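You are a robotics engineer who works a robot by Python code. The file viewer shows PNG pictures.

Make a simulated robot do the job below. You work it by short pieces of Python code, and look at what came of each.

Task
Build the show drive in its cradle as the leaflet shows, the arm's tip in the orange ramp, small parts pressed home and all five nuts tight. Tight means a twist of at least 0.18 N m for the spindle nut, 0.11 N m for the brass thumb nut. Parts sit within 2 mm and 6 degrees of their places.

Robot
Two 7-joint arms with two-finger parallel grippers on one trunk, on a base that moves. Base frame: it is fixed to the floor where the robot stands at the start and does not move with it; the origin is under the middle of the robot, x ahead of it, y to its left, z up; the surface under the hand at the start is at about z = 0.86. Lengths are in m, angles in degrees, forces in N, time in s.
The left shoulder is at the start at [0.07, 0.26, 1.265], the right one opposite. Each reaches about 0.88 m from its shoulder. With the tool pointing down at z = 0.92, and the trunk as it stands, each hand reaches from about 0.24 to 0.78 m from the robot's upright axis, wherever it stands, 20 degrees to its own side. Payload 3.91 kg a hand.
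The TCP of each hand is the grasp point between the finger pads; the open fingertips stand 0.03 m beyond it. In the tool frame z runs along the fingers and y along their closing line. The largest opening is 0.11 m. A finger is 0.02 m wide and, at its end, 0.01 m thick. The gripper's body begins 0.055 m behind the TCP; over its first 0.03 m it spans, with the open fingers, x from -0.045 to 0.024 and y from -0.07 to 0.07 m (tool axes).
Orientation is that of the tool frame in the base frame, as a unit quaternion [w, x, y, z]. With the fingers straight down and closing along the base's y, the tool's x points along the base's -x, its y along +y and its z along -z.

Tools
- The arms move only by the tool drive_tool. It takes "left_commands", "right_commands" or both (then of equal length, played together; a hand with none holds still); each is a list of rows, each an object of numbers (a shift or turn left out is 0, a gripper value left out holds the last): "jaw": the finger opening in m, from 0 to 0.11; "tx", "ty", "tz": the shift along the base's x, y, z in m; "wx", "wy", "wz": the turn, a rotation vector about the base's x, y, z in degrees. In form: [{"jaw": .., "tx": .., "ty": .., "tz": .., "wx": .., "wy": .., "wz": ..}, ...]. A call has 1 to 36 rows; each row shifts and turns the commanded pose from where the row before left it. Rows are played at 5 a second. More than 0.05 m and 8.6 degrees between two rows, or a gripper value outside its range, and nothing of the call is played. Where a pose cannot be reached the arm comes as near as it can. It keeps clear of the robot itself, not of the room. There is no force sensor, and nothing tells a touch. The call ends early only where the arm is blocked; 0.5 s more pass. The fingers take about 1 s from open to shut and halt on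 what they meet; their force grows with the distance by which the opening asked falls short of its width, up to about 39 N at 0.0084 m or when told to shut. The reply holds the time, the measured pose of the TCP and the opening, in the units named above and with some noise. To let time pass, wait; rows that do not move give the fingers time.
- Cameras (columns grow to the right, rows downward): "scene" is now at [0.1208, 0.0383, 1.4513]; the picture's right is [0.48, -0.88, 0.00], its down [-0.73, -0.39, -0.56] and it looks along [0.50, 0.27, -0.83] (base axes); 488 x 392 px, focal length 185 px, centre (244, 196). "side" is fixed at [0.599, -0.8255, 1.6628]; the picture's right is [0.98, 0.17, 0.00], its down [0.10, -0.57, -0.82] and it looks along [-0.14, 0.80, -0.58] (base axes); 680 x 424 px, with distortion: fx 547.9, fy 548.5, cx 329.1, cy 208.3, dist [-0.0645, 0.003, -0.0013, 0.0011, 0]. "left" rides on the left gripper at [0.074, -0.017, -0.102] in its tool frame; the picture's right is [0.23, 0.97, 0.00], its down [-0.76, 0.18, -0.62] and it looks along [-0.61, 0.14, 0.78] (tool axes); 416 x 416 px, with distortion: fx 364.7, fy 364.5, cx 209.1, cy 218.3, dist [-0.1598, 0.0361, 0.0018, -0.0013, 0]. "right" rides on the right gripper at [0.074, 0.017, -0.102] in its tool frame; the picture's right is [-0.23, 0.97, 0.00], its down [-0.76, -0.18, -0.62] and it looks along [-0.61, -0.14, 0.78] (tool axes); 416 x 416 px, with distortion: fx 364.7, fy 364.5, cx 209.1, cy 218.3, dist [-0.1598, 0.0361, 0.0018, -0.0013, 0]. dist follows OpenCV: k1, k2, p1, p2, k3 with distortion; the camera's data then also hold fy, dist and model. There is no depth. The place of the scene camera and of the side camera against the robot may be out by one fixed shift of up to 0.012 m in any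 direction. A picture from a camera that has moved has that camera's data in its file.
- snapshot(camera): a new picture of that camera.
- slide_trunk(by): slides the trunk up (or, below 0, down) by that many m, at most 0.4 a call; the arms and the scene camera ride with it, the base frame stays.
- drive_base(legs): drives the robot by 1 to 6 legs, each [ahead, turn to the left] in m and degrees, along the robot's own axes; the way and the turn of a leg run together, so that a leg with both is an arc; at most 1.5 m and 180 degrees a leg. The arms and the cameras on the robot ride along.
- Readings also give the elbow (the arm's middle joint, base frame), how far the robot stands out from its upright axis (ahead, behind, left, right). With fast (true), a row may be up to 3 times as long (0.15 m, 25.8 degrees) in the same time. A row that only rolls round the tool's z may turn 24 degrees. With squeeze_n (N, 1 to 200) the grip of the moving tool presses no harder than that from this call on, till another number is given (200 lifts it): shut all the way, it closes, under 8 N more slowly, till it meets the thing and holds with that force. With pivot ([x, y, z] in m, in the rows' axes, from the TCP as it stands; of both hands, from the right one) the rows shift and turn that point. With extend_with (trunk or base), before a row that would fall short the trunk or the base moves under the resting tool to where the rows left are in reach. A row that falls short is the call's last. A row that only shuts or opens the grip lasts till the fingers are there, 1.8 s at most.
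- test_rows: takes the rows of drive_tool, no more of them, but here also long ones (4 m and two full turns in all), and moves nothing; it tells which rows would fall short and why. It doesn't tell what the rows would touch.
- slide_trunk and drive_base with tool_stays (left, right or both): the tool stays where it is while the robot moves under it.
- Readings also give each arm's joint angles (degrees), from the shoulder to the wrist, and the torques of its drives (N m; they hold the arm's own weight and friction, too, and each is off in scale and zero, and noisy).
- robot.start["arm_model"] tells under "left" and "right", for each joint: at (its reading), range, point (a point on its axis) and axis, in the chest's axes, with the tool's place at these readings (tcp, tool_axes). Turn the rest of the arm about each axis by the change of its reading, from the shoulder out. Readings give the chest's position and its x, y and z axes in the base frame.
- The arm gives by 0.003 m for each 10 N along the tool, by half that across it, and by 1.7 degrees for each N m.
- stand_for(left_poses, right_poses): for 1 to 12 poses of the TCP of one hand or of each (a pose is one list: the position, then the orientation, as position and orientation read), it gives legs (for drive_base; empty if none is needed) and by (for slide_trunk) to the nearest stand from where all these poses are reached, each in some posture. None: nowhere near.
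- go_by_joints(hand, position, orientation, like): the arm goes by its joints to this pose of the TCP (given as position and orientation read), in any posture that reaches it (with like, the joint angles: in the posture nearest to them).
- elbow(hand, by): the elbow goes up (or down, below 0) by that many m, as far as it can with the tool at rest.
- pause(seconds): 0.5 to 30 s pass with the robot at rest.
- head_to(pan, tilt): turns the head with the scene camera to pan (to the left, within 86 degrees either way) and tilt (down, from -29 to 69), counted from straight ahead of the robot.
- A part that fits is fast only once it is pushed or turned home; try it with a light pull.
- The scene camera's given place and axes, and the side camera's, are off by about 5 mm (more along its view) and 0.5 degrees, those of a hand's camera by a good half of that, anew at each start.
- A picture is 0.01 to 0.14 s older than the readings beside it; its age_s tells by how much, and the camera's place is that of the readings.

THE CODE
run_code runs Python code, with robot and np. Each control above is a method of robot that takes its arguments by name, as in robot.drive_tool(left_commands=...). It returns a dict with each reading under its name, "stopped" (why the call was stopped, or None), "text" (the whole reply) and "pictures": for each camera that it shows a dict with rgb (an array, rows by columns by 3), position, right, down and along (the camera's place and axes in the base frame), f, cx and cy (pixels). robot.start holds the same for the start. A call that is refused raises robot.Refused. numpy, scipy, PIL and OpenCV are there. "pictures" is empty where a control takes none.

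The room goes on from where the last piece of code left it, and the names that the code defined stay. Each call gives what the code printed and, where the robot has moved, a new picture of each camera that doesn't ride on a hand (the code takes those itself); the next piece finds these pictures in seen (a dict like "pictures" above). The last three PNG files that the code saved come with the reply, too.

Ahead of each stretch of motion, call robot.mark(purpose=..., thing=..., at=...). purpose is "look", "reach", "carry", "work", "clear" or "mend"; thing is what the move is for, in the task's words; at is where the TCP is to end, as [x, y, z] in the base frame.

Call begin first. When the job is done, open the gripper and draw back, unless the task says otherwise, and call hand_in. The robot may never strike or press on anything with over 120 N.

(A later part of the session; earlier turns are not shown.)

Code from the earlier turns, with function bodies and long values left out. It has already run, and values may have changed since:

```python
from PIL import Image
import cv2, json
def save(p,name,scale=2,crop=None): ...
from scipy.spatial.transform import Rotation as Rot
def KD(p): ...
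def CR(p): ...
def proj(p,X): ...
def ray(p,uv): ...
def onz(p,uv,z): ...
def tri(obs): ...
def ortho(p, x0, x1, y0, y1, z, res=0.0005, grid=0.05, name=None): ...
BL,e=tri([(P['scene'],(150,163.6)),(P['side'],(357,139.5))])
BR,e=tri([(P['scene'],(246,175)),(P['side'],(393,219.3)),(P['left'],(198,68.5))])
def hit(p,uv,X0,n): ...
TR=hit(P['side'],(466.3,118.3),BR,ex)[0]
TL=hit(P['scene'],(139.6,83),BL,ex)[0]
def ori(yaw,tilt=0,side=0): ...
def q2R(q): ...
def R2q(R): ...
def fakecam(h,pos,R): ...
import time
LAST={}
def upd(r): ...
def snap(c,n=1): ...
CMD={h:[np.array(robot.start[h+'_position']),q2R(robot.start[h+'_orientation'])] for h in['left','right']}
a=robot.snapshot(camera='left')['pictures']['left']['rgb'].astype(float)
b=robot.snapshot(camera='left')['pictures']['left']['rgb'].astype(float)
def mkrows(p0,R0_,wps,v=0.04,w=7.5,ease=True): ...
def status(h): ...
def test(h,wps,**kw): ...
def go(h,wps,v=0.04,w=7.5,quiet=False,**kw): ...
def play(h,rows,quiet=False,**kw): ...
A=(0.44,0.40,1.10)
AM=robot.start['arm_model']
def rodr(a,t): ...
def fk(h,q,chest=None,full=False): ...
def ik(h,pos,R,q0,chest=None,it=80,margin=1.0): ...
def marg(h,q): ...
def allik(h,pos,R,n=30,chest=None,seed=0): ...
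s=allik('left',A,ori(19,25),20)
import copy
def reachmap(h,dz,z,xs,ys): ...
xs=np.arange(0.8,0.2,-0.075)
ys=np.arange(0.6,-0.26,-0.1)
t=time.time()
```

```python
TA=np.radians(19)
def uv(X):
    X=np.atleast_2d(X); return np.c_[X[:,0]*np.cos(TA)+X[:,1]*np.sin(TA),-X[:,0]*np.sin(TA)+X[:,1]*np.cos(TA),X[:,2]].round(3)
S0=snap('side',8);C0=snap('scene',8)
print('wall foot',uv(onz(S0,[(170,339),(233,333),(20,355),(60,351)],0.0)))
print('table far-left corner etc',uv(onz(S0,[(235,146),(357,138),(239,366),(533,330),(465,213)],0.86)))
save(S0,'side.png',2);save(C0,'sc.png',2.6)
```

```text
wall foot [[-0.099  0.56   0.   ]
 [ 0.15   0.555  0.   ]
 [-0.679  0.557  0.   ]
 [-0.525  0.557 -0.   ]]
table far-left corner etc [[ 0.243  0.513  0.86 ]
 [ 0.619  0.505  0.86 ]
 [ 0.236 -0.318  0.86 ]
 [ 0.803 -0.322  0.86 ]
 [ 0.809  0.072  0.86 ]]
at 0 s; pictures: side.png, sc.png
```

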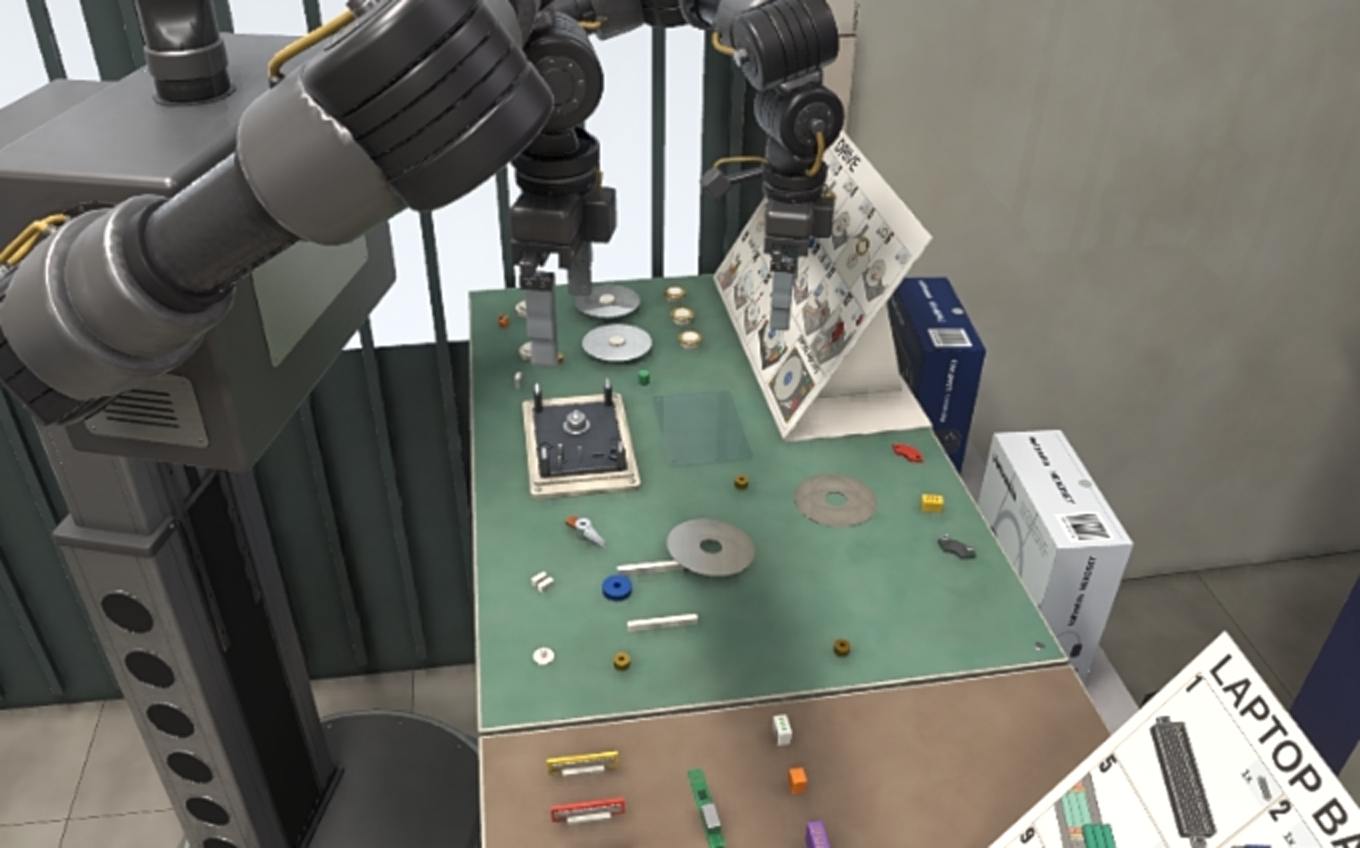

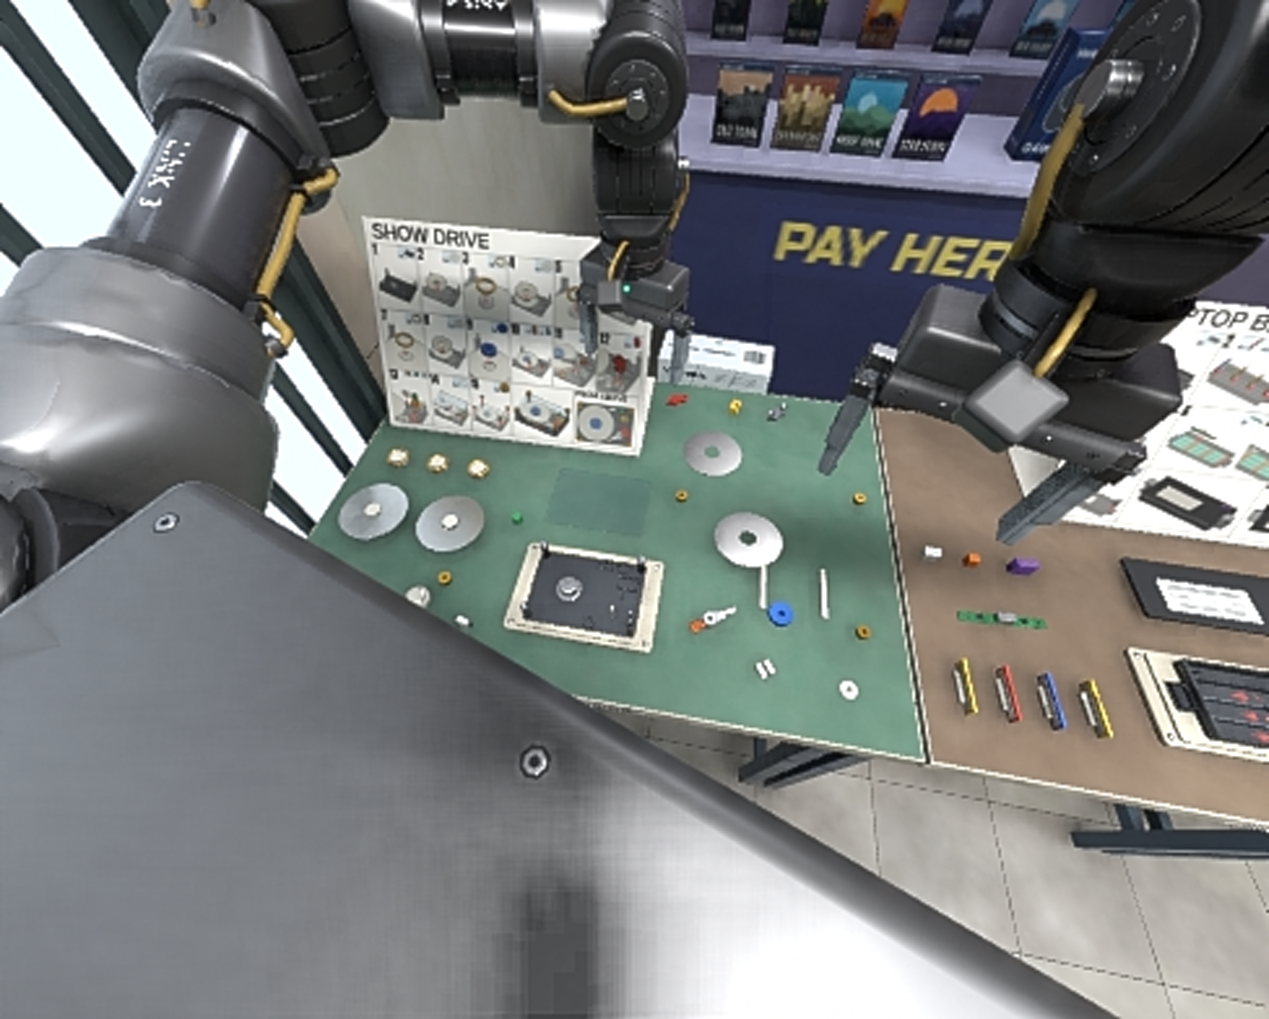

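```python
def chestf(dz,head=0,xy=(0,0)):
    return (np.array([xy[0],xy[1],1.265+dz]),Rot.from_euler('z',head,degrees=True).as_matrix())
def fam(h,pos,R,chest,n=24):
    rg0=copy.deepcopy(AM[h]['range']); AM[h]['range'][6]=[-180,180]
    s=allik(h,pos,R,n,chest)
    AM[h]['range']=rg0
    s=sorted(s,key=lambda q:q[2]); last=None
    for q in s:
        if last is None or abs(q[2]-last)>12 or q is s[-1]:
            el=fk(h,q,chest,True)[2][3]
            print('    ',q.round(0),'m',marg(h,q)[:6].min().round(0),'elbow uvz',uv(el)[0]); last=q[2]
for dz in [0.06,0.15]:
    for nm,pos in [('cradle',(0.315,0.235,0.92)),('cradle hi',(0.315,0.235,1.0)),('plat2',(0.28,0.575,0.92)),('ramp',(0.14,0.485,0.9)),('flat',(0.63,0.17,0.89)),('blue',(0.42,-0.012,0.895))]:
        print(dz,nm); fam('left',pos,ori(0),chestf(dz),30)
```

```text
0.06 cradle
     [  97.   21. -146.  135.  -43.  -29. -172.] m 1.0 elbow uvz [0.53  0.217 1.342]
     [  74.   36. -106.  136.  -81.  -28. -170.] m 3.0 elbow uvz [0.507 0.309 1.225]
0.06 cradle hi
0.06 plat2
     [ 114.   91. -146.  110.  -60.  -11.  107.] m 1.0 elbow uvz [0.292 0.575 1.306]
     [ 66.  91. -99. 111. -59. -11. 107.] m 25.0 elbow uvz [0.295 0.574 1.31 ]
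     [ 39.  91. -72. 111. -58. -11. 107.] m 26.0 elbow uvz [0.296 0.574 1.312]
     [-23.  93. -14. 111. -54. -10. 108.] m 30.0 elbow uvz [0.305 0.57  1.326]
     [-65.  89.  33. 110. -60. -11. 107.] m 1.0 elbow uvz [0.292 0.575 1.305]
     [ 74.  15. 107. 108.  83. -18. 146.] m 1.0 elbow uvz [0.516 0.231 1.221]
     [102.  30. 134. 112.  39.  -7. 135.] m 13.0 elbow uvz [0.515 0.321 1.37 ]
     [113.  41. 145. 113.  18.  -4. 129.] m 2.0 elbow uvz [0.482 0.387 1.41 ]
0.06 ramp
     [  94.  104. -143.  134.  -51.  -32.  109.] m 4.0 elbow uvz [0.205 0.598 1.296]
     [  46.   97. -107.  134.  -35.  -33.  108.] m 10.0 elbow uvz [0.256 0.588 1.332]
     [-34. 102. -42. 134. -16. -33. 108.] m 10.0 elbow uvz [0.32  0.561 1.36 ]
     [-62.  64.  30. 134. -73. -32. 109.] m 4.0 elbow uvz [0.148 0.591 1.23 ]
     [ 70.  27. 127. 134.  83. -32. 105.] m 1.0 elbow uvz [0.498 0.308 1.197]
     [101.  53. 146. 134.  30. -33. 106.] m 1.0 elbow uvz [0.457 0.447 1.341]
     [101.  53. 146. 134.  30. -33. 106.] m 1.0 elbow uvz [0.457 0.446 1.341]
0.06 flat
     [  90.    2. -146.   59.  -38.   25.  159.] m 1.0 elbow uvz [0.507 0.096 1.301]
     [ 73.   8. -90.  41. -76.  -9. 122.] m 8.0 elbow uvz [0.501 0.124 1.217]
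     [ 65.   6. -56.  33. -83. -38. 107.] m 1.0 elbow uvz [0.488 0.123 1.182]
     [  44.   -7.  -20.   52.   58. -100.  -38.] m 15.0 elbow uvz [0.396 0.076 1.075]
     [  38.   -6.   -6.   64.   -4. -102.   12.] m 13.0 elbow uvz [0.378 0.102 1.047]
     [ 55. -18.   9.  33.  83. -72. -73.] m 1.0 elbow uvz [0.411 0.016 1.142]
0.06 blue
     [  90.  -10. -127.   94.  -53.   -3. -168.] m 13.0 elbow uvz [0.471 0.021 1.304]
     [  74.   -2. -103.   89.  -77.  -15. -178.] m 7.0 elbow uvz [0.477 0.062 1.217]
     [  73.   -2. -101.   89.  -79.  -17. -179.] m 5.0 elbow uvz [0.476 0.065 1.21 ]
0.15 cradle
     [  83.   22. -146.  122.  -38.  -33.  177.] m 1.0 elbow uvz [0.524 0.226 1.346]
     [ 50.  38. -90. 119. -83. -39. 169.] m 1.0 elbow uvz [0.448 0.342 1.211]
     [  12.   32.  -65.  120.   79. -114.  -11.] m 1.0 elbow uvz [0.284 0.363 1.089]
     [ -10.  -18.   21.  121.  -41. -110.   15.] m 5.0 elbow uvz [0.084 0.133 1.052]
     [  -8.  -21.   26.  121.  -48. -111.   17.] m 2.0 elbow uvz [0.088 0.112 1.058]
0.15 cradle hi
     [  95.   21. -146.  134.  -42.  -30. -173.] m 1.0 elbow uvz [0.53  0.218 1.422]
     [  71.   36. -105.  134.  -82.  -29. -172.] m 2.0 elbow uvz [0.502 0.312 1.303]
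0.15 plat2
     [  88.   78. -146.  100.  -32.   -9.  108.] m 1.0 elbow uvz [0.361 0.538 1.385]
     [  62.   82. -112.  100.  -40.  -11.  104.] m 35.0 elbow uvz [0.336 0.551 1.365]
     [ 45.  82. -93.  99. -44. -12. 102.] m 40.0 elbow uvz [0.326 0.555 1.356]
     [ -1.  78. -35.  98. -55. -17.  97.] m 29.0 elbow uvz [0.293 0.562 1.32 ]
     [-14.  69.  -9.  96. -68. -23.  91.] m 16.0 elbow uvz [0.261 0.558 1.273]
     [  -6.   21.   25.   97.   65. -114.  -88.] m 1.0 elbow uvz [0.193 0.367 1.066]
     [  -0.    9.   46.  101.   21. -109.  -67.] m 6.0 elbow uvz [0.196 0.295 1.045]
     [  18.    3.   82.   98.  -53. -112.  -30.] m 3.0 elbow uvz [0.279 0.229 1.058]
     [ 62.  13. 111.  95.  78. -28. 161.] m 6.0 elbow uvz [0.486 0.226 1.237]
     [ 73.  19. 126.  97.  62. -19. 154.] m 21.0 elbow uvz [0.51  0.254 1.297]
     [ 88.  33. 146. 100.  36. -10. 141.] m 1.0 elbow uvz [0.513 0.33  1.377]
     [ 88.  33. 146. 100.  36. -10. 141.] m 1.0 elbow uvz [0.513 0.33  1.377]
0.15 ramp
     [  66.   82. -146.  120.  -12.  -33.  104.] m 1.0 elbow uvz [0.324 0.557 1.362]
     [  47.   84. -123.  120.  -17.  -33.  102.] m 24.0 elbow uvz [0.306 0.565 1.358]
     [  33.   85. -108.  120.  -18.  -33.  102.] m 24.0 elbow uvz [0.298 0.568 1.356]
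     [-24.  83. -44. 120. -26. -34. 100.] m 24.0 elbow uvz [0.265 0.578 1.346]
     [-50.  60.   8. 119. -57. -38.  91.] m 16.0 elbow uvz [0.143 0.574 1.272]
     [ -19.   -6.   47.  119.   39. -106.  -84.] m 9.0 elbow uvz [0.049 0.243 1.05 ]
     [  11.  -16.   96.  120.  -35. -105.  -63.] m 7.0 elbow uvz [0.188 0.133 1.048]
     [  20.  -12.  112.  119.  -57. -107.  -57.] m 8.0 elbow uvz [0.247 0.134 1.059]
     [  31.   -5.  129.  117.  -81. -111.  -51.] m 3.0 elbow uvz [0.314 0.157 1.079]
     [ 67.  29. 146. 119.  58. -38. 124.] m 1.0 elbow uvz [0.488 0.316 1.268]
     [ 68.  29. 146. 119.  58. -38. 124.] m 1.0 elbow uvz [0.488 0.317 1.268]
0.15 flat
     [  75.   -3. -146.   37.  -39.   29.  151.] m 1.0 elbow uvz [0.477 0.074 1.292]
     [ 62.  -3. -47.   4. -56. -41.  73.] m 2.0 elbow uvz [0.461 0.073 1.257]
     [ 50.   1. -22.  27. -51. -67.  62.] m 24.0 elbow uvz [0.443 0.119 1.196]
     [ 43.  -1. -10.  39. -34. -80.  42.] m 22.0 elbow uvz [0.41  0.119 1.158]
     [ 50. -16.  14.  24.  53. -63. -47.] m 7.0 elbow uvz [0.405 0.035 1.205]
     [  67.  -11.  119.   15.   57.   24. -107.] m 12.0 elbow uvz [0.46  0.071 1.255]
0.15 blue
     [  82.  -15. -141.   81.  -41.   -2. -170.] m 6.0 elbow uvz [ 0.446 -0.003  1.338]
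     [  76.  -10. -129.   79.  -52.   -7. -178.] m 13.0 elbow uvz [0.456 0.025 1.307]
     [ 56.  -2. -90.  72. -79. -32. 161.] m 5.0 elbow uvz [0.432 0.08  1.204]
     [  24.  -11.  -61.   71.   83. -106.  -22.] m 1.0 elbow uvz [0.271 0.076 1.086]
     [  13.  -10.  -36.   85.   -1. -100.   39.] m 13.0 elbow uvz [0.223 0.111 1.06 ]
     [  13.  -15.  -20.   80.  -50. -102.   72.] m 8.0 elbow uvz [0.221 0.085 1.069]
     [  16.  -18.  -12.   73.  -75. -104.   92.] m 5.0 elbow uvz [0.233 0.062 1.081]
at 0 s; pictures: none, as the robot has not moved
```

```python
print('feet',uv(onz(C0,[(285,299),(413,322),(487,335)],0.02)))
for z in [0.1,0.2,0.3]:
    X=onz(S0,[(165,359),(190,355),(215,360),(237,372)],z); print(z,np.hypot(X[:,0],X[:,1]).round(3))
L0=snap('left',12);R0p=snap('right',12)
save(C0,'sc.png',6,(260,260,488,360))
# rectified leaflet
LO=np.array([0.568,0.262,0.865]); LEX=np.array([np.sin(TA),-np.cos(TA),0]); LEY=np.array([np.cos(TA)*np.sin(np.radians(30)),np.sin(TA)*np.sin(np.radians(30)),np.cos(np.radians(30))])
def plane(p,O,ex,ey,a0,a1,b0,b1,res,name=None):
    a=np.arange(a0,a1,res);b=np.arange(b1,b0,-res);Aa,Bb=np.meshgrid(a,b)
    X=O+Aa.ravel()[:,None]*ex+Bb.ravel()[:,None]*ey
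    u=proj(p,X).astype(np.float32)
    im=cv2.remap(p['rgb'],u[:,0].reshape(Aa.shape),u[:,1].reshape(Aa.shape),cv2.INTER_CUBIC)
    if name: Image.fromarray(im).save(name)
    return im
plane(L0,LO,LEX,LEY,-0.19,0.02,-0.02,0.2,0.0002,'leaf.png')
plane(C0,LO,LEX,LEY,-0.46,0.02,-0.02,0.32,0.0004,'leaf2.png');
```

```text
feet [[ 0.3   -0.257  0.02 ]
 [ 0.305 -1.071  0.02 ]
 [ 0.309 -1.5    0.02 ]]
0.1 [0.384 0.38  0.356 0.327]
0.2 [0.295 0.294 0.28  0.267]
0.3 [0.205 0.211 0.212 0.221]
at 0 s; pictures: sc.png, leaf.png, leaf2.png
```

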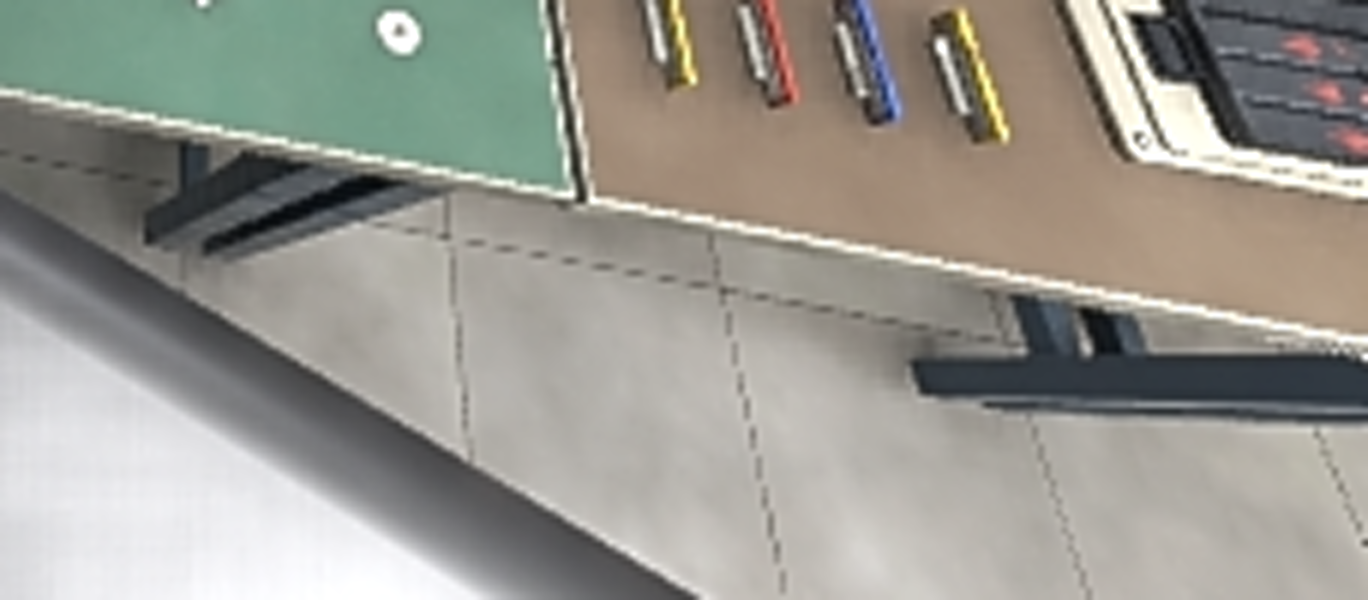

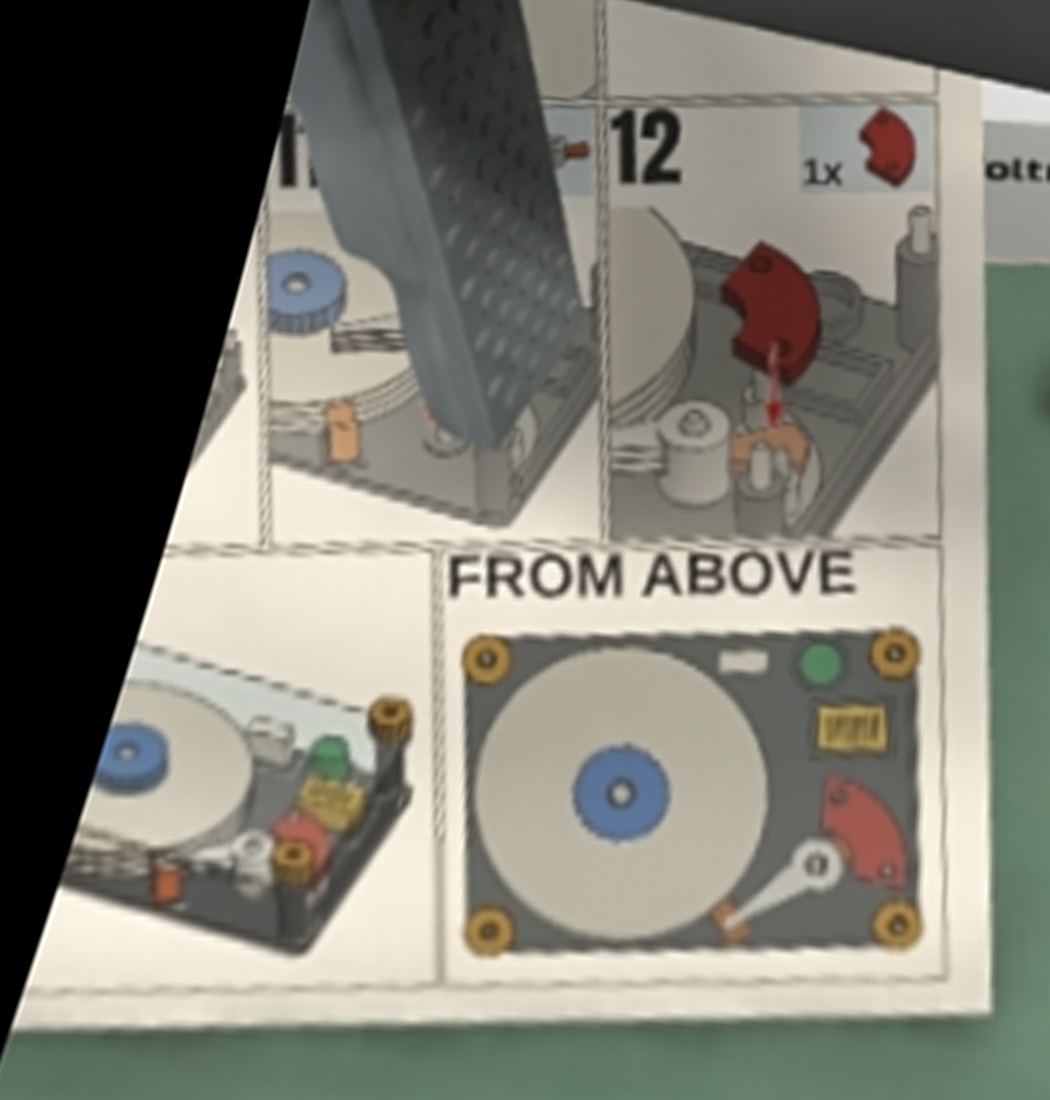

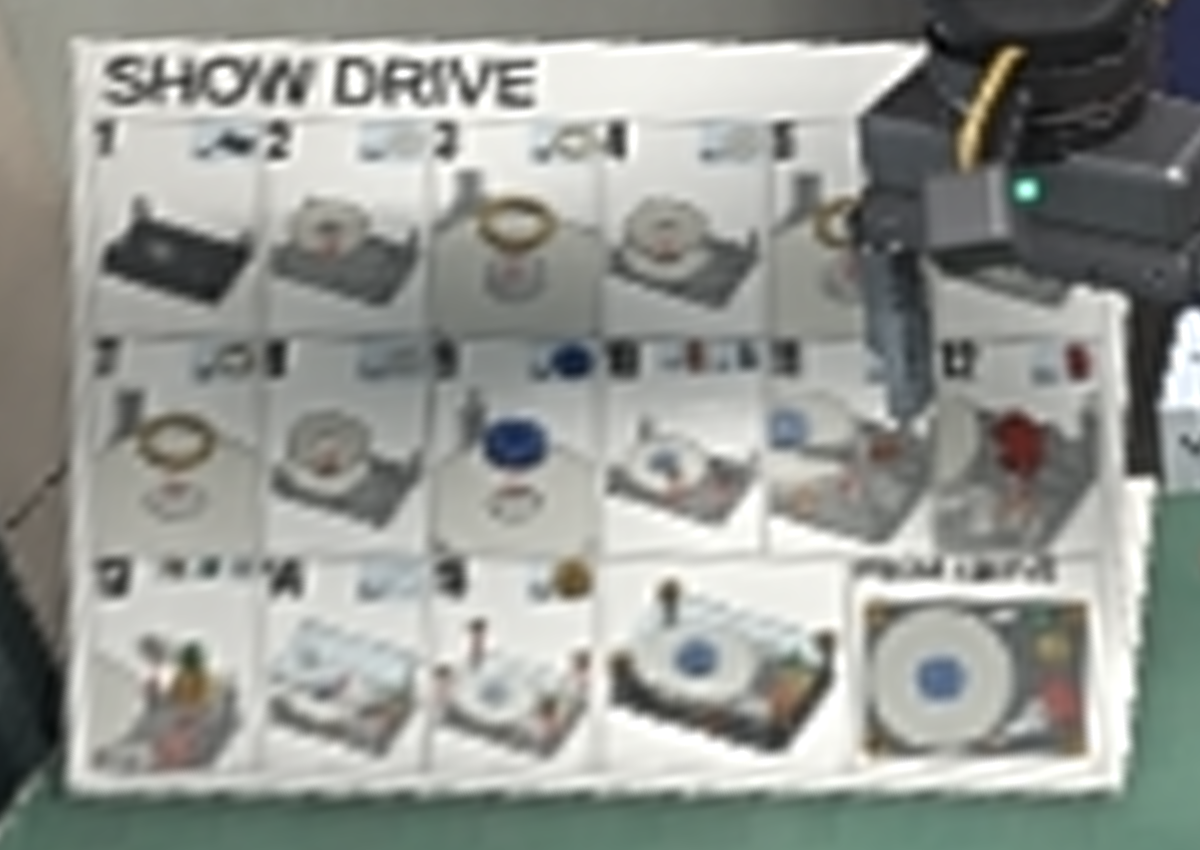

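```python
robot.mark(purpose='look',thing='floor to the right of the robot',at=[0.5538,0.2601,1.0826])
r=upd(robot.head_to(pan=-75,tilt=35)); print(r['text'])
```

```text
time_s: 2.2
left_position: [0.5538, 0.2601, 1.0826]
left_orientation: [0.0, 0.0, 1.0, 0.0]
left_finger_gap: 0.1102
left_joint angles: [108.5, 31.9, -105.2, 94.3, -83.6, 15.2, 151.1]
left_joint torques: [23.42, 0.07, 5.91, -2.41, 0.09, -0.02, -0.09]
left_elbow: [0.3919, 0.4332, 1.3628]
right_position: [0.3825, -0.0534, 1.2132]
right_orientation: [-0.001, -0.001, 1.0, 0.001]
right_finger_gap: 0.1098
right_joint angles: [122.8, 10.5, -84.8, 117.5, -83.6, 33.6, -159.5]
right_joint torques: [17.67, 2.92, 6.17, -3.95, 0.02, 0.07, 0.19]
right_elbow: [0.3872, -0.299, 1.4738]
trunk travel left (down, up): [-0.775, 0.165]
robot x, y, heading: [-0.0004, 0.0023, 0.1]
stands out: [0.606, 0.284, 0.511, 0.364]
chest position: [-0.0003, -0.0011, 1.2648]
chest axes: [[1.0, 0.0, -0.0002], [0.0, 1.0, -0.0001], [0.0002, 0.0001, 1.0]]
head pan, tilt: [-75.1, 35.1]
at 2 s; pictures: scene, side
```

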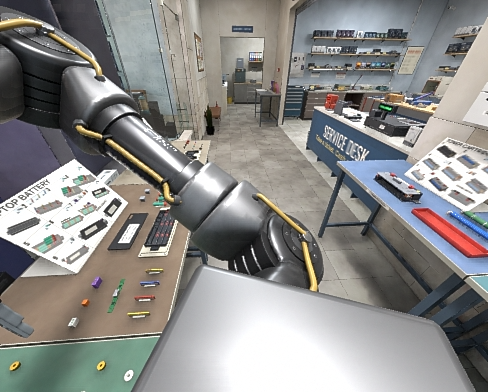

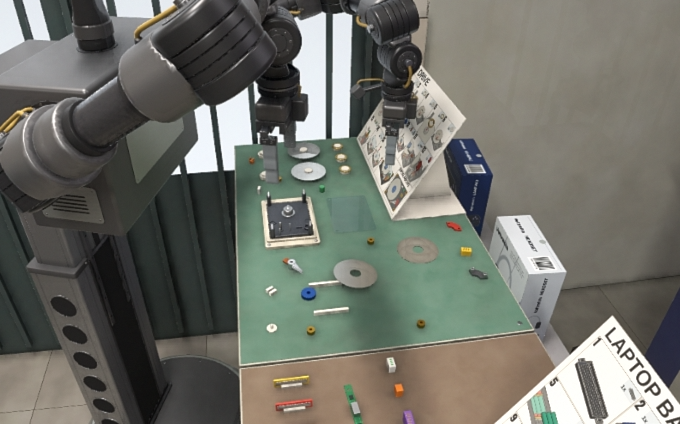

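```python
c=seen['scene']
print(uv(onz(c,[(463,276),(337,160),(487,270)],0.86)))
def xy(u,v,z=0): return np.array([u*np.cos(TA)-v*np.sin(TA),u*np.sin(TA)+v*np.cos(TA),z])
def fam2(pos,R,chest,h='left'):
    rg0=copy.deepcopy(AM[h]['range']); out=[]
    AM[h]['range'][6]=[-1000,1000]
    for j3 in [-144,-130,-115,-100,-85]:
        AM[h]['range'][2]=[j3-1.01,j3+1.01]
        q,ok=ik(h,pos,R,[80,30,j3,90,-50,-10,0],chest,it=40)
        if ok: out.append((q,uv(fk(h,q,chest,True)[2][3])[0]))
    AM[h]['range']=rg0
    return out
TG={'crad':(0.371,0.135,0.92),'cradhi':(0.371,0.135,0.99),'postNR':(0.325,0.04,0.93),'plat1':(0.452,0.331,0.91),'plat2':(0.452,0.452,0.91),'sp3':(0.56,0.46,0.90),'ramp':(0.29,0.41,0.895),'filter':(0.311,0.258,0.895),'flat':(0.65,-0.044,0.89),'tilt':(0.49,-0.106,0.895),'blue':(0.393,-0.148,0.895),'arm':(0.368,-0.053,0.895),'dark':(0.759,-0.145,0.89),'red':(0.765,0.027,0.89),'nutN':(0.379,-0.252,0.89),'nutF':(0.595,-0.268,0.89)}
for B,head,dz in [((0.01,-0.19),22,0.11),((0.01,-0.19),0,0.03)]:
    ch=chestf(dz,head,xy(*B)[:2]); print(B,head,dz)
    for k,t in TG.items():
        f=fam2(xy(*t),ori(19),ch)
        print('  ',k,len(f),'' if not f else (f[0][0].round(0).tolist(),f[0][1][1],f[-1][0].round(0).tolist(),f[-1][1][1]))
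```

```text
[[-0.782 -0.442  0.86 ]
 [-0.815 -1.459  0.86 ]
 [-0.897 -0.458  0.86 ]]
(0.01, -0.19) 22 0.11
   crad 5 ([92.0, 36.0, -144.0, 118.0, -40.0, -21.0, 159.0], np.float64(0.296), [57.0, 48.0, -85.0, 115.0, -80.0, -28.0, 151.0], np.float64(0.348))
   cradhi 4 ([103.0, 37.0, -144.0, 127.0, -45.0, -16.0, 165.0], np.float64(0.304), [77.0, 50.0, -100.0, 126.0, -78.0, -19.0, 162.0], np.float64(0.355))
   postNR 3 ([90.0, 18.0, -144.0, 127.0, -42.0, -29.0, 183.0], np.float64(0.191), [74.0, 31.0, -115.0, 127.0, -71.0, -31.0, 181.0], np.float64(0.258))
   plat1 5 ([92.0, 51.0, -144.0, 86.0, -38.0, 4.0, 124.0], np.float64(0.367), [61.0, 59.0, -85.0, 80.0, -67.0, -11.0, 106.0], np.float64(0.39))
   plat2 5 ([87.0, 54.0, -144.0, 64.0, -36.0, 20.0, 108.0], np.float64(0.381), [62.0, 59.0, -85.0, 54.0, -66.0, -0.0, 81.0], np.float64(0.391))
   sp3 0 
   ramp 5 ([90.0, 76.0, -144.0, 97.0, -37.0, -6.0, 105.0], np.float64(0.442), [45.0, 81.0, -85.0, 96.0, -51.0, -10.0, 98.0], np.float64(0.445))
   filter 5 ([87.0, 60.0, -144.0, 115.0, -37.0, -22.0, 132.0], np.float64(0.402), [48.0, 69.0, -85.0, 114.0, -62.0, -27.0, 125.0], np.float64(0.42))
   flat 0 
   tilt 5 ([90.0, -7.0, -144.0, 85.0, -36.0, 4.0, 180.0], np.float64(0.031), [61.0, 7.0, -85.0, 74.0, -83.0, -28.0, 151.0], np.float64(0.106))
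   blue 4 ([90.0, -14.0, -144.0, 99.0, -36.0, -7.0, 196.0], np.float64(-0.017), [64.0, 3.0, -100.0, 93.0, -80.0, -26.0, 177.0], np.float64(0.082))
   arm 4 ([89.0, 1.0, -144.0, 112.0, -38.0, -19.0, 189.0], np.float64(0.08), [63.0, 18.0, -100.0, 108.0, -80.0, -30.0, 177.0], np.float64(0.177))
   dark 0 
   red 0 
   nutN 3 ([81.0, -21.0, -130.0, 84.0, -53.0, -5.0, 193.0], np.float64(-0.069), [62.0, -13.0, -100.0, 77.0, -80.0, -26.0, 177.0], np.float64(-0.022))
   nutF 0 
(0.01, -0.19) 0 0.03
   crad 5 ([104.0, 78.0, -144.0, 142.0, -60.0, -28.0, 164.0], np.float64(0.346), [55.0, 82.0, -85.0, 142.0, -75.0, -26.0, 166.0], np.float64(0.36))
   cradhi 0 
   postNR 0 
   plat1 4 ([109.0, 101.0, -130.0, 103.0, -70.0, -8.0, 111.0], np.float64(0.401), [50.0, 98.0, -85.0, 105.0, -56.0, -3.0, 115.0], np.float64(0.396))
   plat2 4 ([112.0, 103.0, -130.0, 77.0, -71.0, -1.0, 85.0], np.float64(0.403), [43.0, 99.0, -85.0, 82.0, -49.0, 12.0, 97.0], np.float64(0.397))
   sp3 5 ([97.0, 78.0, -144.0, 55.0, -49.0, 26.0, 95.0], np.float64(0.347), [59.0, 79.0, -85.0, 46.0, -67.0, 13.0, 78.0], np.float64(0.35))
   ramp 3 ([55.0, 115.0, -115.0, 109.0, -32.0, -2.0, 98.0], np.float64(0.407), [-10.0, 110.0, -85.0, 110.0, 5.0, 0.0, 111.0], np.float64(0.373))
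   filter 4 ([94.0, 112.0, -130.0, 132.0, -62.0, -25.0, 123.0], np.float64(0.412), [22.0, 104.0, -85.0, 132.0, -30.0, -24.0, 124.0], np.float64(0.394))
   flat 5 ([99.0, 29.0, -144.0, 85.0, -41.0, 11.0, 166.0], np.float64(0.084), [72.0, 39.0, -85.0, 76.0, -80.0, -12.0, 145.0], np.float64(0.139))
   tilt 4 ([101.0, 22.0, -144.0, 117.0, -40.0, -10.0, 193.0], np.float64(0.037), [77.0, 36.0, -100.0, 114.0, -78.0, -17.0, 186.0], np.float64(0.119))
   blue 3 ([100.0, 7.0, -144.0, 128.0, -39.0, -20.0, 215.0], np.float64(-0.061), [83.0, 21.0, -115.0, 127.0, -71.0, -22.0, 213.0], np.float64(0.022))
   arm 3 ([95.0, 24.0, -144.0, 139.0, -47.0, -33.0, 209.0], np.float64(0.046), [78.0, 35.0, -115.0, 140.0, -76.0, -31.0, 212.0], np.float64(0.116))
   dark 1 ([82.0, 4.0, -144.0, 24.0, -52.0, 43.0, 148.0], np.float64(-0.081), [82.0, 4.0, -144.0, 24.0, -52.0, 43.0, 148.0], np.float64(-0.081))
   red 3 ([89.0, 26.0, -144.0, 45.0, -45.0, 34.0, 143.0], np.float64(0.061), [80.0, 25.0, -115.0, 27.0, -68.0, 21.0, 117.0], np.float64(0.046))
   nutN 3 ([103.0, -11.0, -144.0, 116.0, -33.0, -9.0, 224.0], np.float64(-0.17), [84.0, 5.0, -115.0, 114.0, -69.0, -15.0, 216.0], np.float64(-0.086))
   nutF 4 ([97.0, -0.0, -144.0, 76.0, -38.0, 18.0, 191.0], np.float64(-0.108), [79.0, 10.0, -100.0, 66.0, -75.0, -5.0, 166.0], np.float64(-0.055))
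at 2 s; pictures: none, as the robot has not moved
```

```python
def sync():
    for h in ['left','right']: CMD[h]=[np.array(LAST[h+'_position']),q2R(LAST[h+'_orientation'])]
robot.mark(purpose='reach',thing='stand in front of the cradle, clear of the window wall',at=[0.53,0.215,1.163])
r=upd(robot.slide_trunk(by=0.08)); print(r['stopped'],r['left_position'])
r=upd(robot.drive_base(legs=[[0,-71],[0.19,0],[0,86]])); print(r['text'])
r=upd(robot.head_to(pan=32,tilt=52)); sync()
```

```text
None [0.555, 0.2615, 1.1618]
time_s: 12.0
left_position: [0.5381, 0.1981, 1.1619]
left_orientation: [0.0, -0.114, 0.994, -0.002]
left_finger_gap: 0.1102
left_joint angles: [108.4, 32.0, -105.1, 94.3, -83.7, 15.2, 151.0]
left_joint torques: [22.75, -0.39, 5.6, -2.34, 0.18, -0.02, -0.1]
left_elbow: [0.3416, 0.3288, 1.4436]
right_position: [0.4421, -0.146, 1.2937]
right_orientation: [0.0, -0.114, 0.994, 0.001]
right_finger_gap: 0.1098
right_joint angles: [122.9, 10.4, -84.7, 117.4, -83.7, 33.7, -159.6]
right_joint torques: [18.24, 3.41, 6.1, -3.36, 0.01, -0.02, 0.15]
right_elbow: [0.5022, -0.3859, 1.5533]
trunk travel left (down, up): [-0.854, 0.086]
robot x, y, heading: [0.0571, -0.1795, 13.0]
stands out: [0.606, 0.284, 0.512, 0.363]
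chest position: [0.0575, -0.1798, 1.3443]
chest axes: [[0.9741, 0.2261, 0.0], [-0.2261, 0.9741, -0.0008], [-0.0002, 0.0008, 1.0]]
head pan, tilt: [-75.1, 35.1]
at 14 s; pictures: scene, side
```

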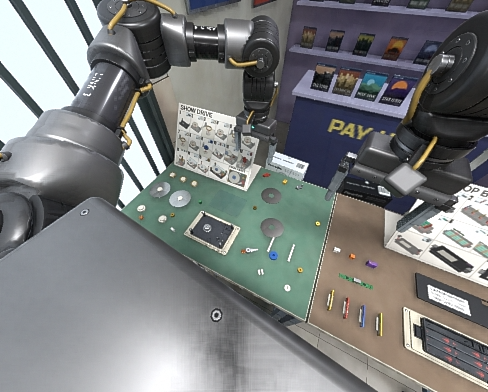

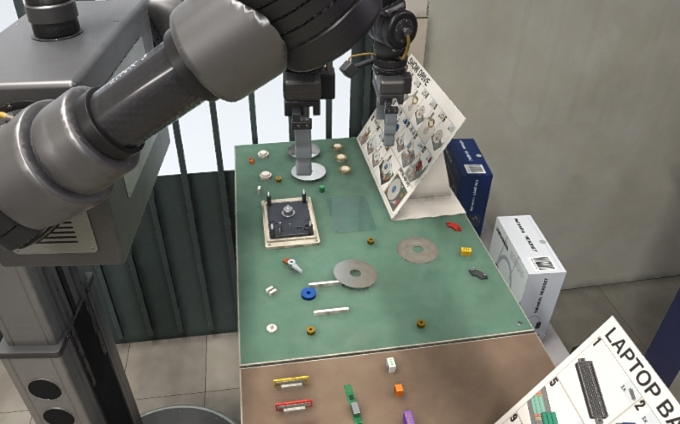

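```python
PICS={}
PICS['L1']=snap('left',8);PICS['C1']=snap('scene',8);PICS['R1']=snap('right',8)
save(PICS['L1'],'l.png',2);save(PICS['R1'],'r.png',2)
def track(h,wps,q=None,chest=None,verbose=True):
    q=np.array(LAST[h+'_joint angles'] if q is None else q,float);p,R=CMD[h]
    for wp in wps:
        p1=p if wp[0] is None else np.array(wp[0],float);R1=R if wp[1] is None else wp[1]
        rv=Rot.from_matrix(R1@R.T).as_rotvec();n=max(1,int(np.linalg.norm(p1-p)/0.02),int(np.linalg.norm(rv)/0.1));okall=True;mv=-1
        for i in range(1,n+1):
            q,ok=ik(h,p+(p1-p)*i/n,Rot.from_rotvec(rv*i/n).as_matrix()@R,q,chest,it=30,margin=0.3);okall&=ok
            mv=max(mv,uv(fk(h,q,chest,True)[2][3])[0][1])
        if verbose: print(uv(p1)[0],okall,q.round(0),'max elbow v',mv)
        p,R=p1,R1
    return q
A=xy(0.53,0.21,1.11);B_=xy(0.52,0.35,1.09)
for pos,yaw,tilt in [(A,19,22),(B_,19,22)]:
    c=fakecam('left',pos,ori(yaw,tilt)); print(proj(c,[BL,BR,TR,TL,(BL+BR)/2,(TL+TR)/2]).round(0).tolist())
wps=[(A,ori(19,22)),(B_,ori(19,22)),(xy(0.452,0.331,1.0),ori(19))]
track('left',wps);test('left',wps);
```

```text
[[459.0, 108.0], [51.0, 5.0], [-12.0, 329.0], [408.0, 380.0], [279.0, 52.0], [221.0, 365.0]]
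[[347.0, 91.0], [-102.0, 3.0], [-162.0, 324.0], [289.0, 393.0], [127.0, 39.0], [67.0, 367.0]]
[0.53 0.21 1.11] True [ 106.   70. -108.  118.  -72.  -14.  142.] max elbow v 0.388
[0.52 0.35 1.09] True [ 106.   84. -109.  102.  -66.   -8.  113.] max elbow v 0.425
[0.452 0.331 1.   ] True [  97.   76. -116.   99.  -71.   -1.  118.] max elbow v 0.423
every row is in reach
at 14 s; pictures: scene, side, l.png, r.png
```

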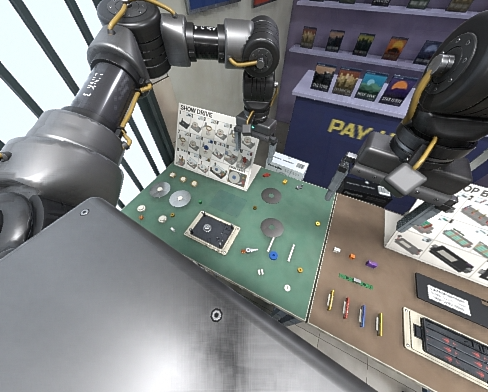

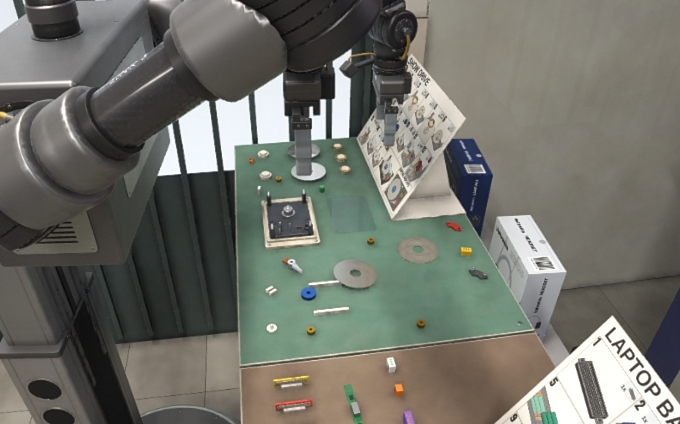

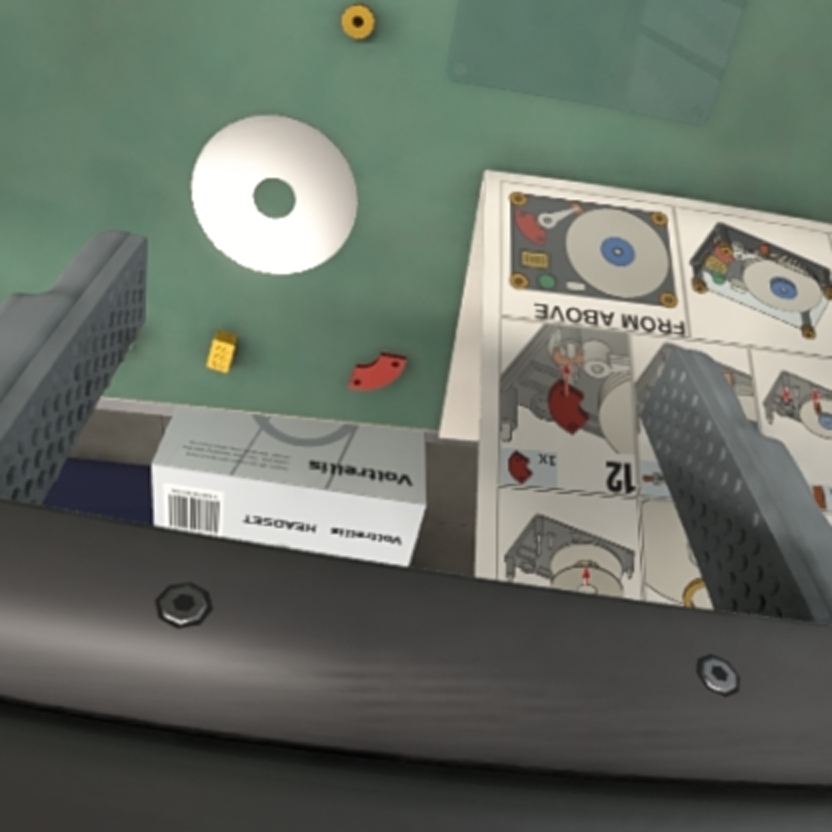

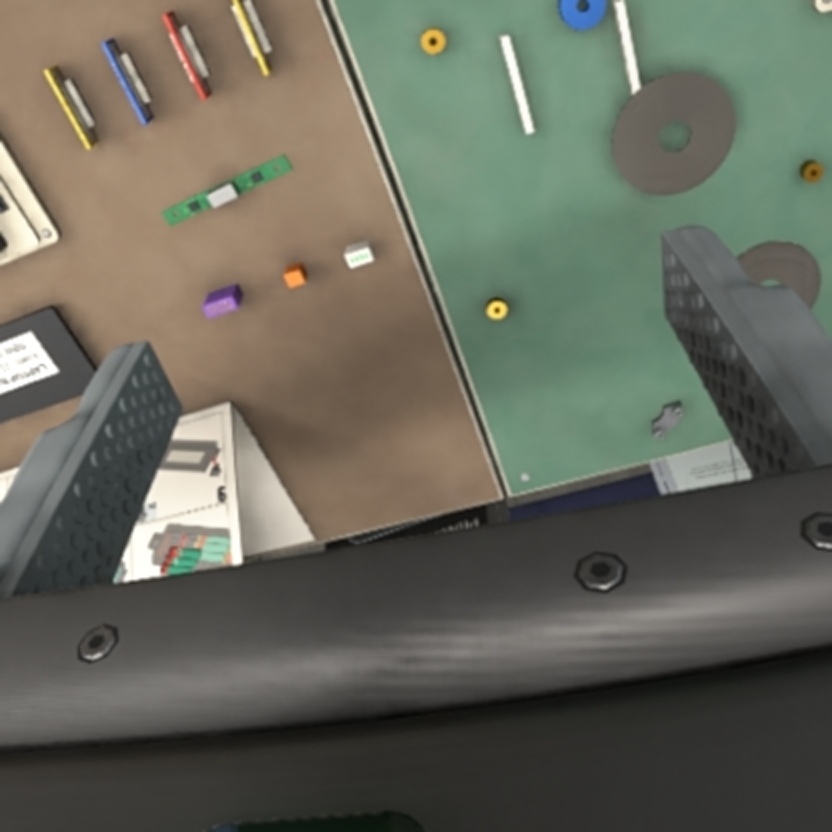

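```python
crad=[xy(0.315,0.02,0.87),xy(0.315,0.20,0.87),xy(0.43,0.20,0.87),xy(0.43,0.02,0.87),xy(0.371,0.135,0.89)]
cands=[(xy(0.365,0.10,0.99),ori(19,-8)),(xy(0.375,0.11,0.985),ori(-71,0)),(xy(0.375,0.10,0.985),ori(-71,-5))]
for pos,R in cands:
    print(proj(fakecam('left',pos,R),crad).round(0).tolist())
wps=[cands[0],cands[1],(xy(0.57,0.20,1.07),ori(19,22)),(xy(0.55,0.36,1.06),ori(19,20)),(xy(0.452,0.331,1.0),ori(19))]
track('left',wps);test('left',wps);
wps=[cands[1],cands[0],(xy(0.57,0.20,1.07),ori(19,22)),(xy(0.55,0.36,1.06),ori(19,20)),(xy(0.452,0.331,1.0),ori(19))]
track('left',wps);test('left',wps);
```

```text
[[85.0, 7.0], [371.0, 79.0], [310.0, 228.0], [71.0, 182.0], [256.0, 146.0]]
[[100.0, 193.0], [129.0, -100.0], [348.0, -38.0], [251.0, 222.0], [210.0, 60.0]]
[[97.0, 199.0], [132.0, -97.0], [343.0, -38.0], [252.0, 228.0], [211.0, 56.0]]
[0.365 0.1   0.99 ] False [  83.   54. -103.  131.  -79.   -8.  172.] max elbow v 0.325
[0.375 0.11  0.985] True [  81.   57. -103.  134.  -78.  -17.   82.] max elbow v 0.336
[0.57 0.2  1.07] True [ 89.  65. -93. 108. -71. -18. 136.] max elbow v 0.377
[0.55 0.36 1.06] True [ 88.  79. -94.  91. -64.  -7. 107.] max elbow v 0.414
[0.452 0.331 1.   ] True [ 83.  77. -98.  98. -75.  -3. 116.] max elbow v 0.414
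every row is in reach
[0.375 0.11  0.985] True [  90.   55. -116.  134.  -70.  -18.   82.] max elbow v 0.329
[0.365 0.1   0.99 ] False [  88.   53. -111.  131.  -75.   -8.  172.] max elbow v 0.326
[0.57 0.2  1.07] True [  97.   65. -105.  108.  -66.  -17.  137.] max elbow v 0.369
[0.55 0.36 1.06] True [  97.   78. -106.   92.  -62.   -5.  109.] max elbow v 0.413
[0.452 0.331 1.   ] True [  93.   77. -111.   98.  -72.   -2.  117.] max elbow v 0.413
every row is in reach
at 14 s; pictures: scene, side
```

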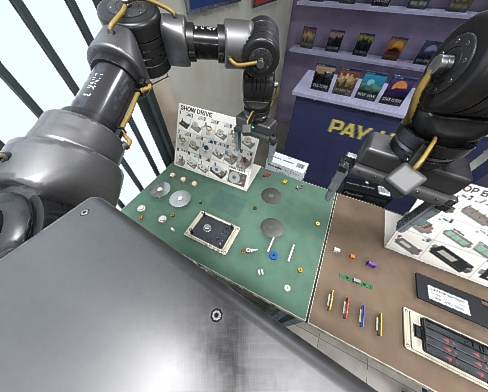

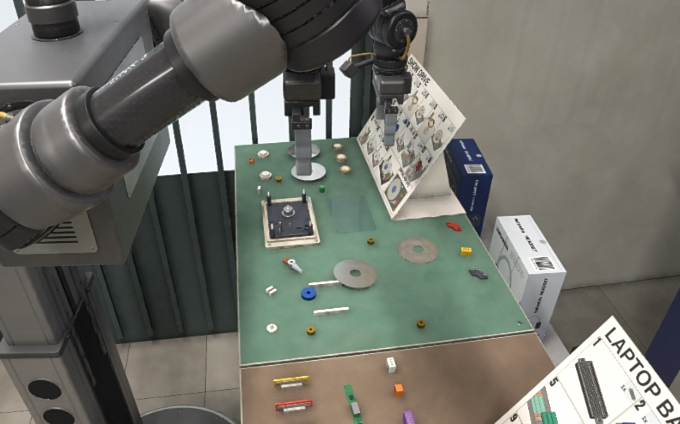

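```python
robot.mark(purpose='look',thing='leaflet',at=xy(0.56,0.21,1.07).tolist())
go('left',[(xy(0.56,0.21,1.07),ori(19,22))]); print(uv(LAST['left_elbow']),LAST['chest position'])
PICS['LA']=snap('left',10)
plane(PICS['LA'],LO,LEX,LEY,-0.30,0.0,-0.01,0.27,0.00023,'leafA.png');
```

```text
left t=16.0 pos [0.4569 0.3808 1.068 ] err mm [-4.2 -0.1 -2. ] rot err [ 0.28  0.18 -0.05] gap 0.1102 q [105.5, 65.9, -117.2, 111.3, -61.5, -15.6, 138.0] tau [16.17, -2.27, 6.35, -0.91, 0.48, -0.34, -0.03]
[[0.304 0.374 1.378]] [0.057, -0.1814, 1.3422]
at 16 s; pictures: scene, side, leafA.png
```

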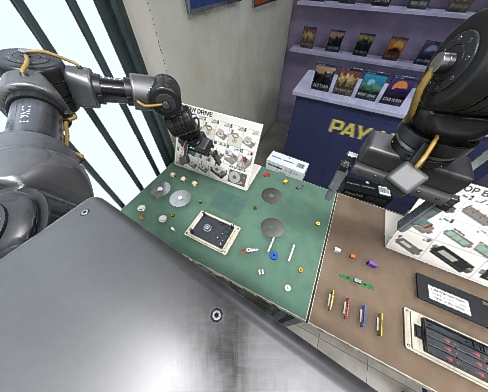

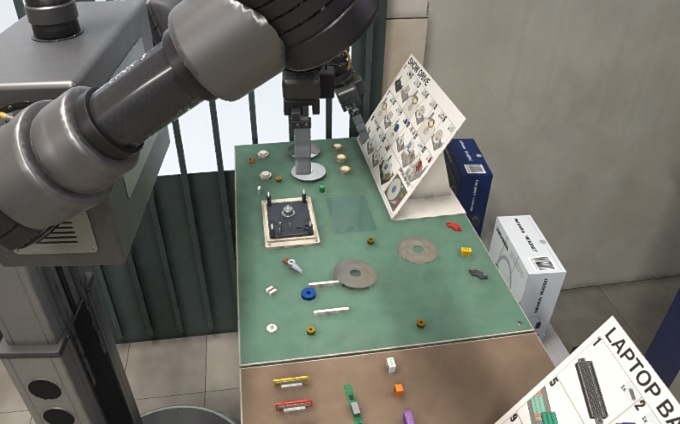

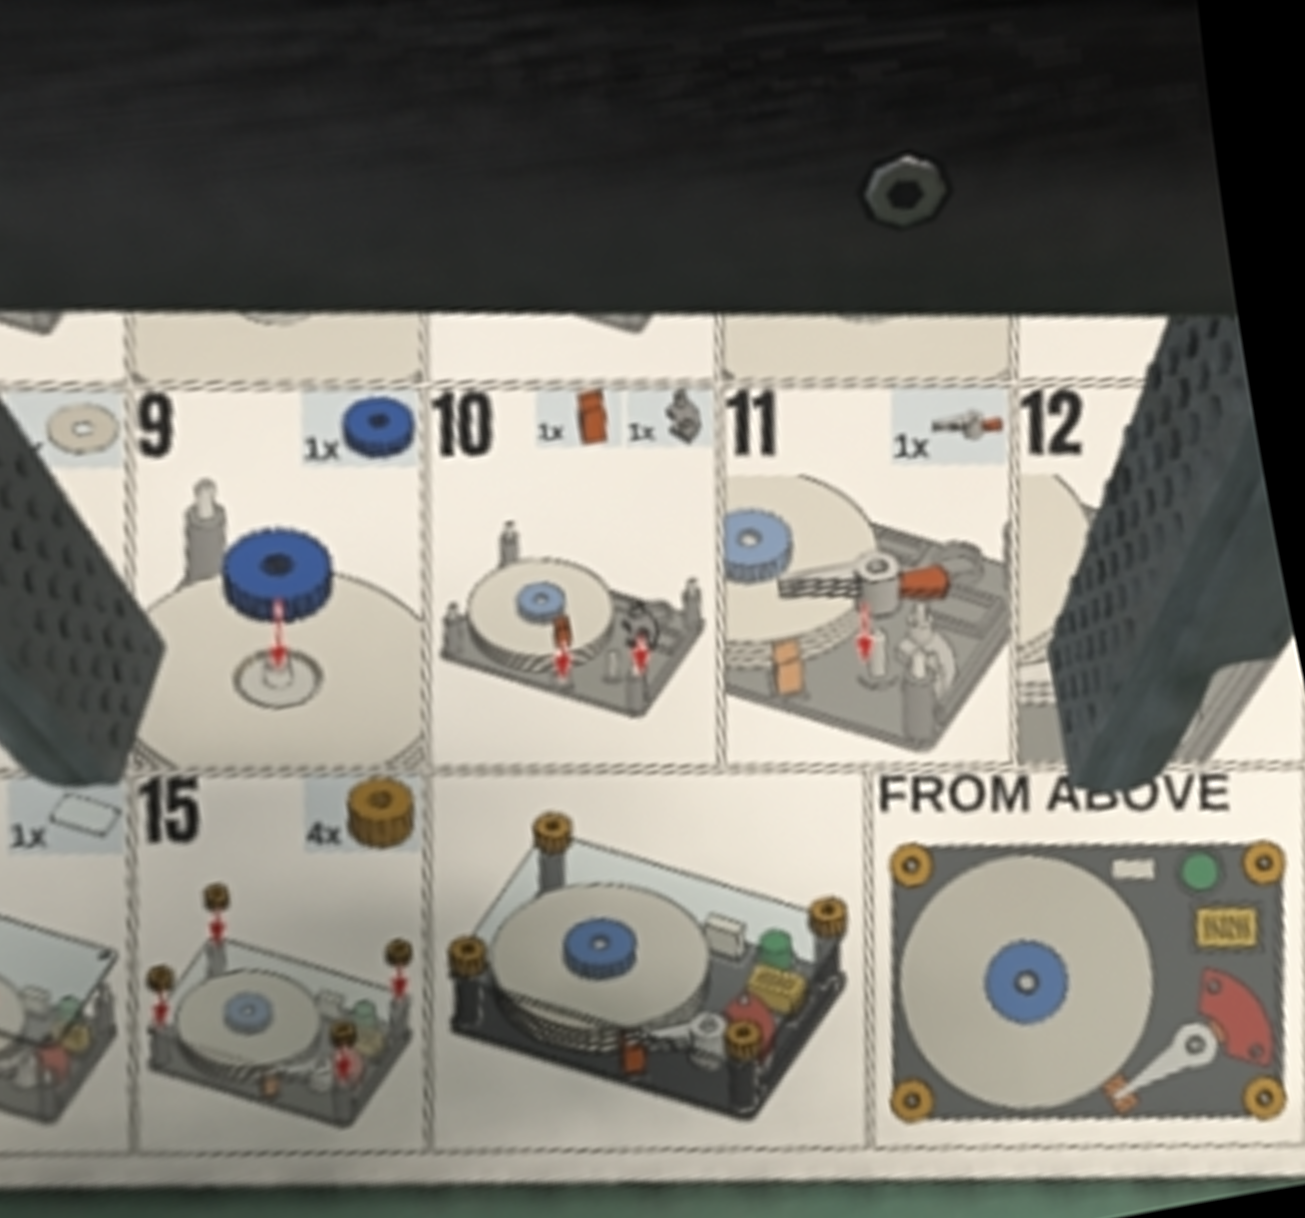

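```python
save(PICS['LA']['rgb'][::-1,::-1].copy(),'la.png',7,(100,150,300,290))
robot.mark(purpose='look',thing='leaflet',at=xy(0.52,0.36,1.085).tolist())
track('left',[(xy(0.52,0.36,1.085),ori(19,27))])
go('left',[(xy(0.52,0.36,1.085),ori(19,27))]); print(uv(LAST['left_elbow']),LAST['chest position'])
PICS['LB']=snap('left',10)
plane(PICS['LB'],LO,LEX,LEY,-0.45,-0.15,-0.01,0.29,0.00023,'leafB.png');
```

```text
[0.52  0.36  1.085] True [ 111.   87. -116.  104.  -59.  -10.  110.] max elbow v 0.431
left t=17.3 pos [0.3723 0.5111 1.082 ] err mm [-2.2  1.4 -3. ] rot err [0.14 0.05 0.1 ] gap 0.1102 q [107.1, 87.7, -112.5, 103.7, -59.2, -10.3, 109.3] tau [10.12, -3.78, 7.21, -0.79, 1.0, -0.26, -0.09]
[[0.175 0.427 1.345]] [0.0573, -0.1814, 1.3421]
at 17 s; pictures: scene, side, la.png, leafB.png
```

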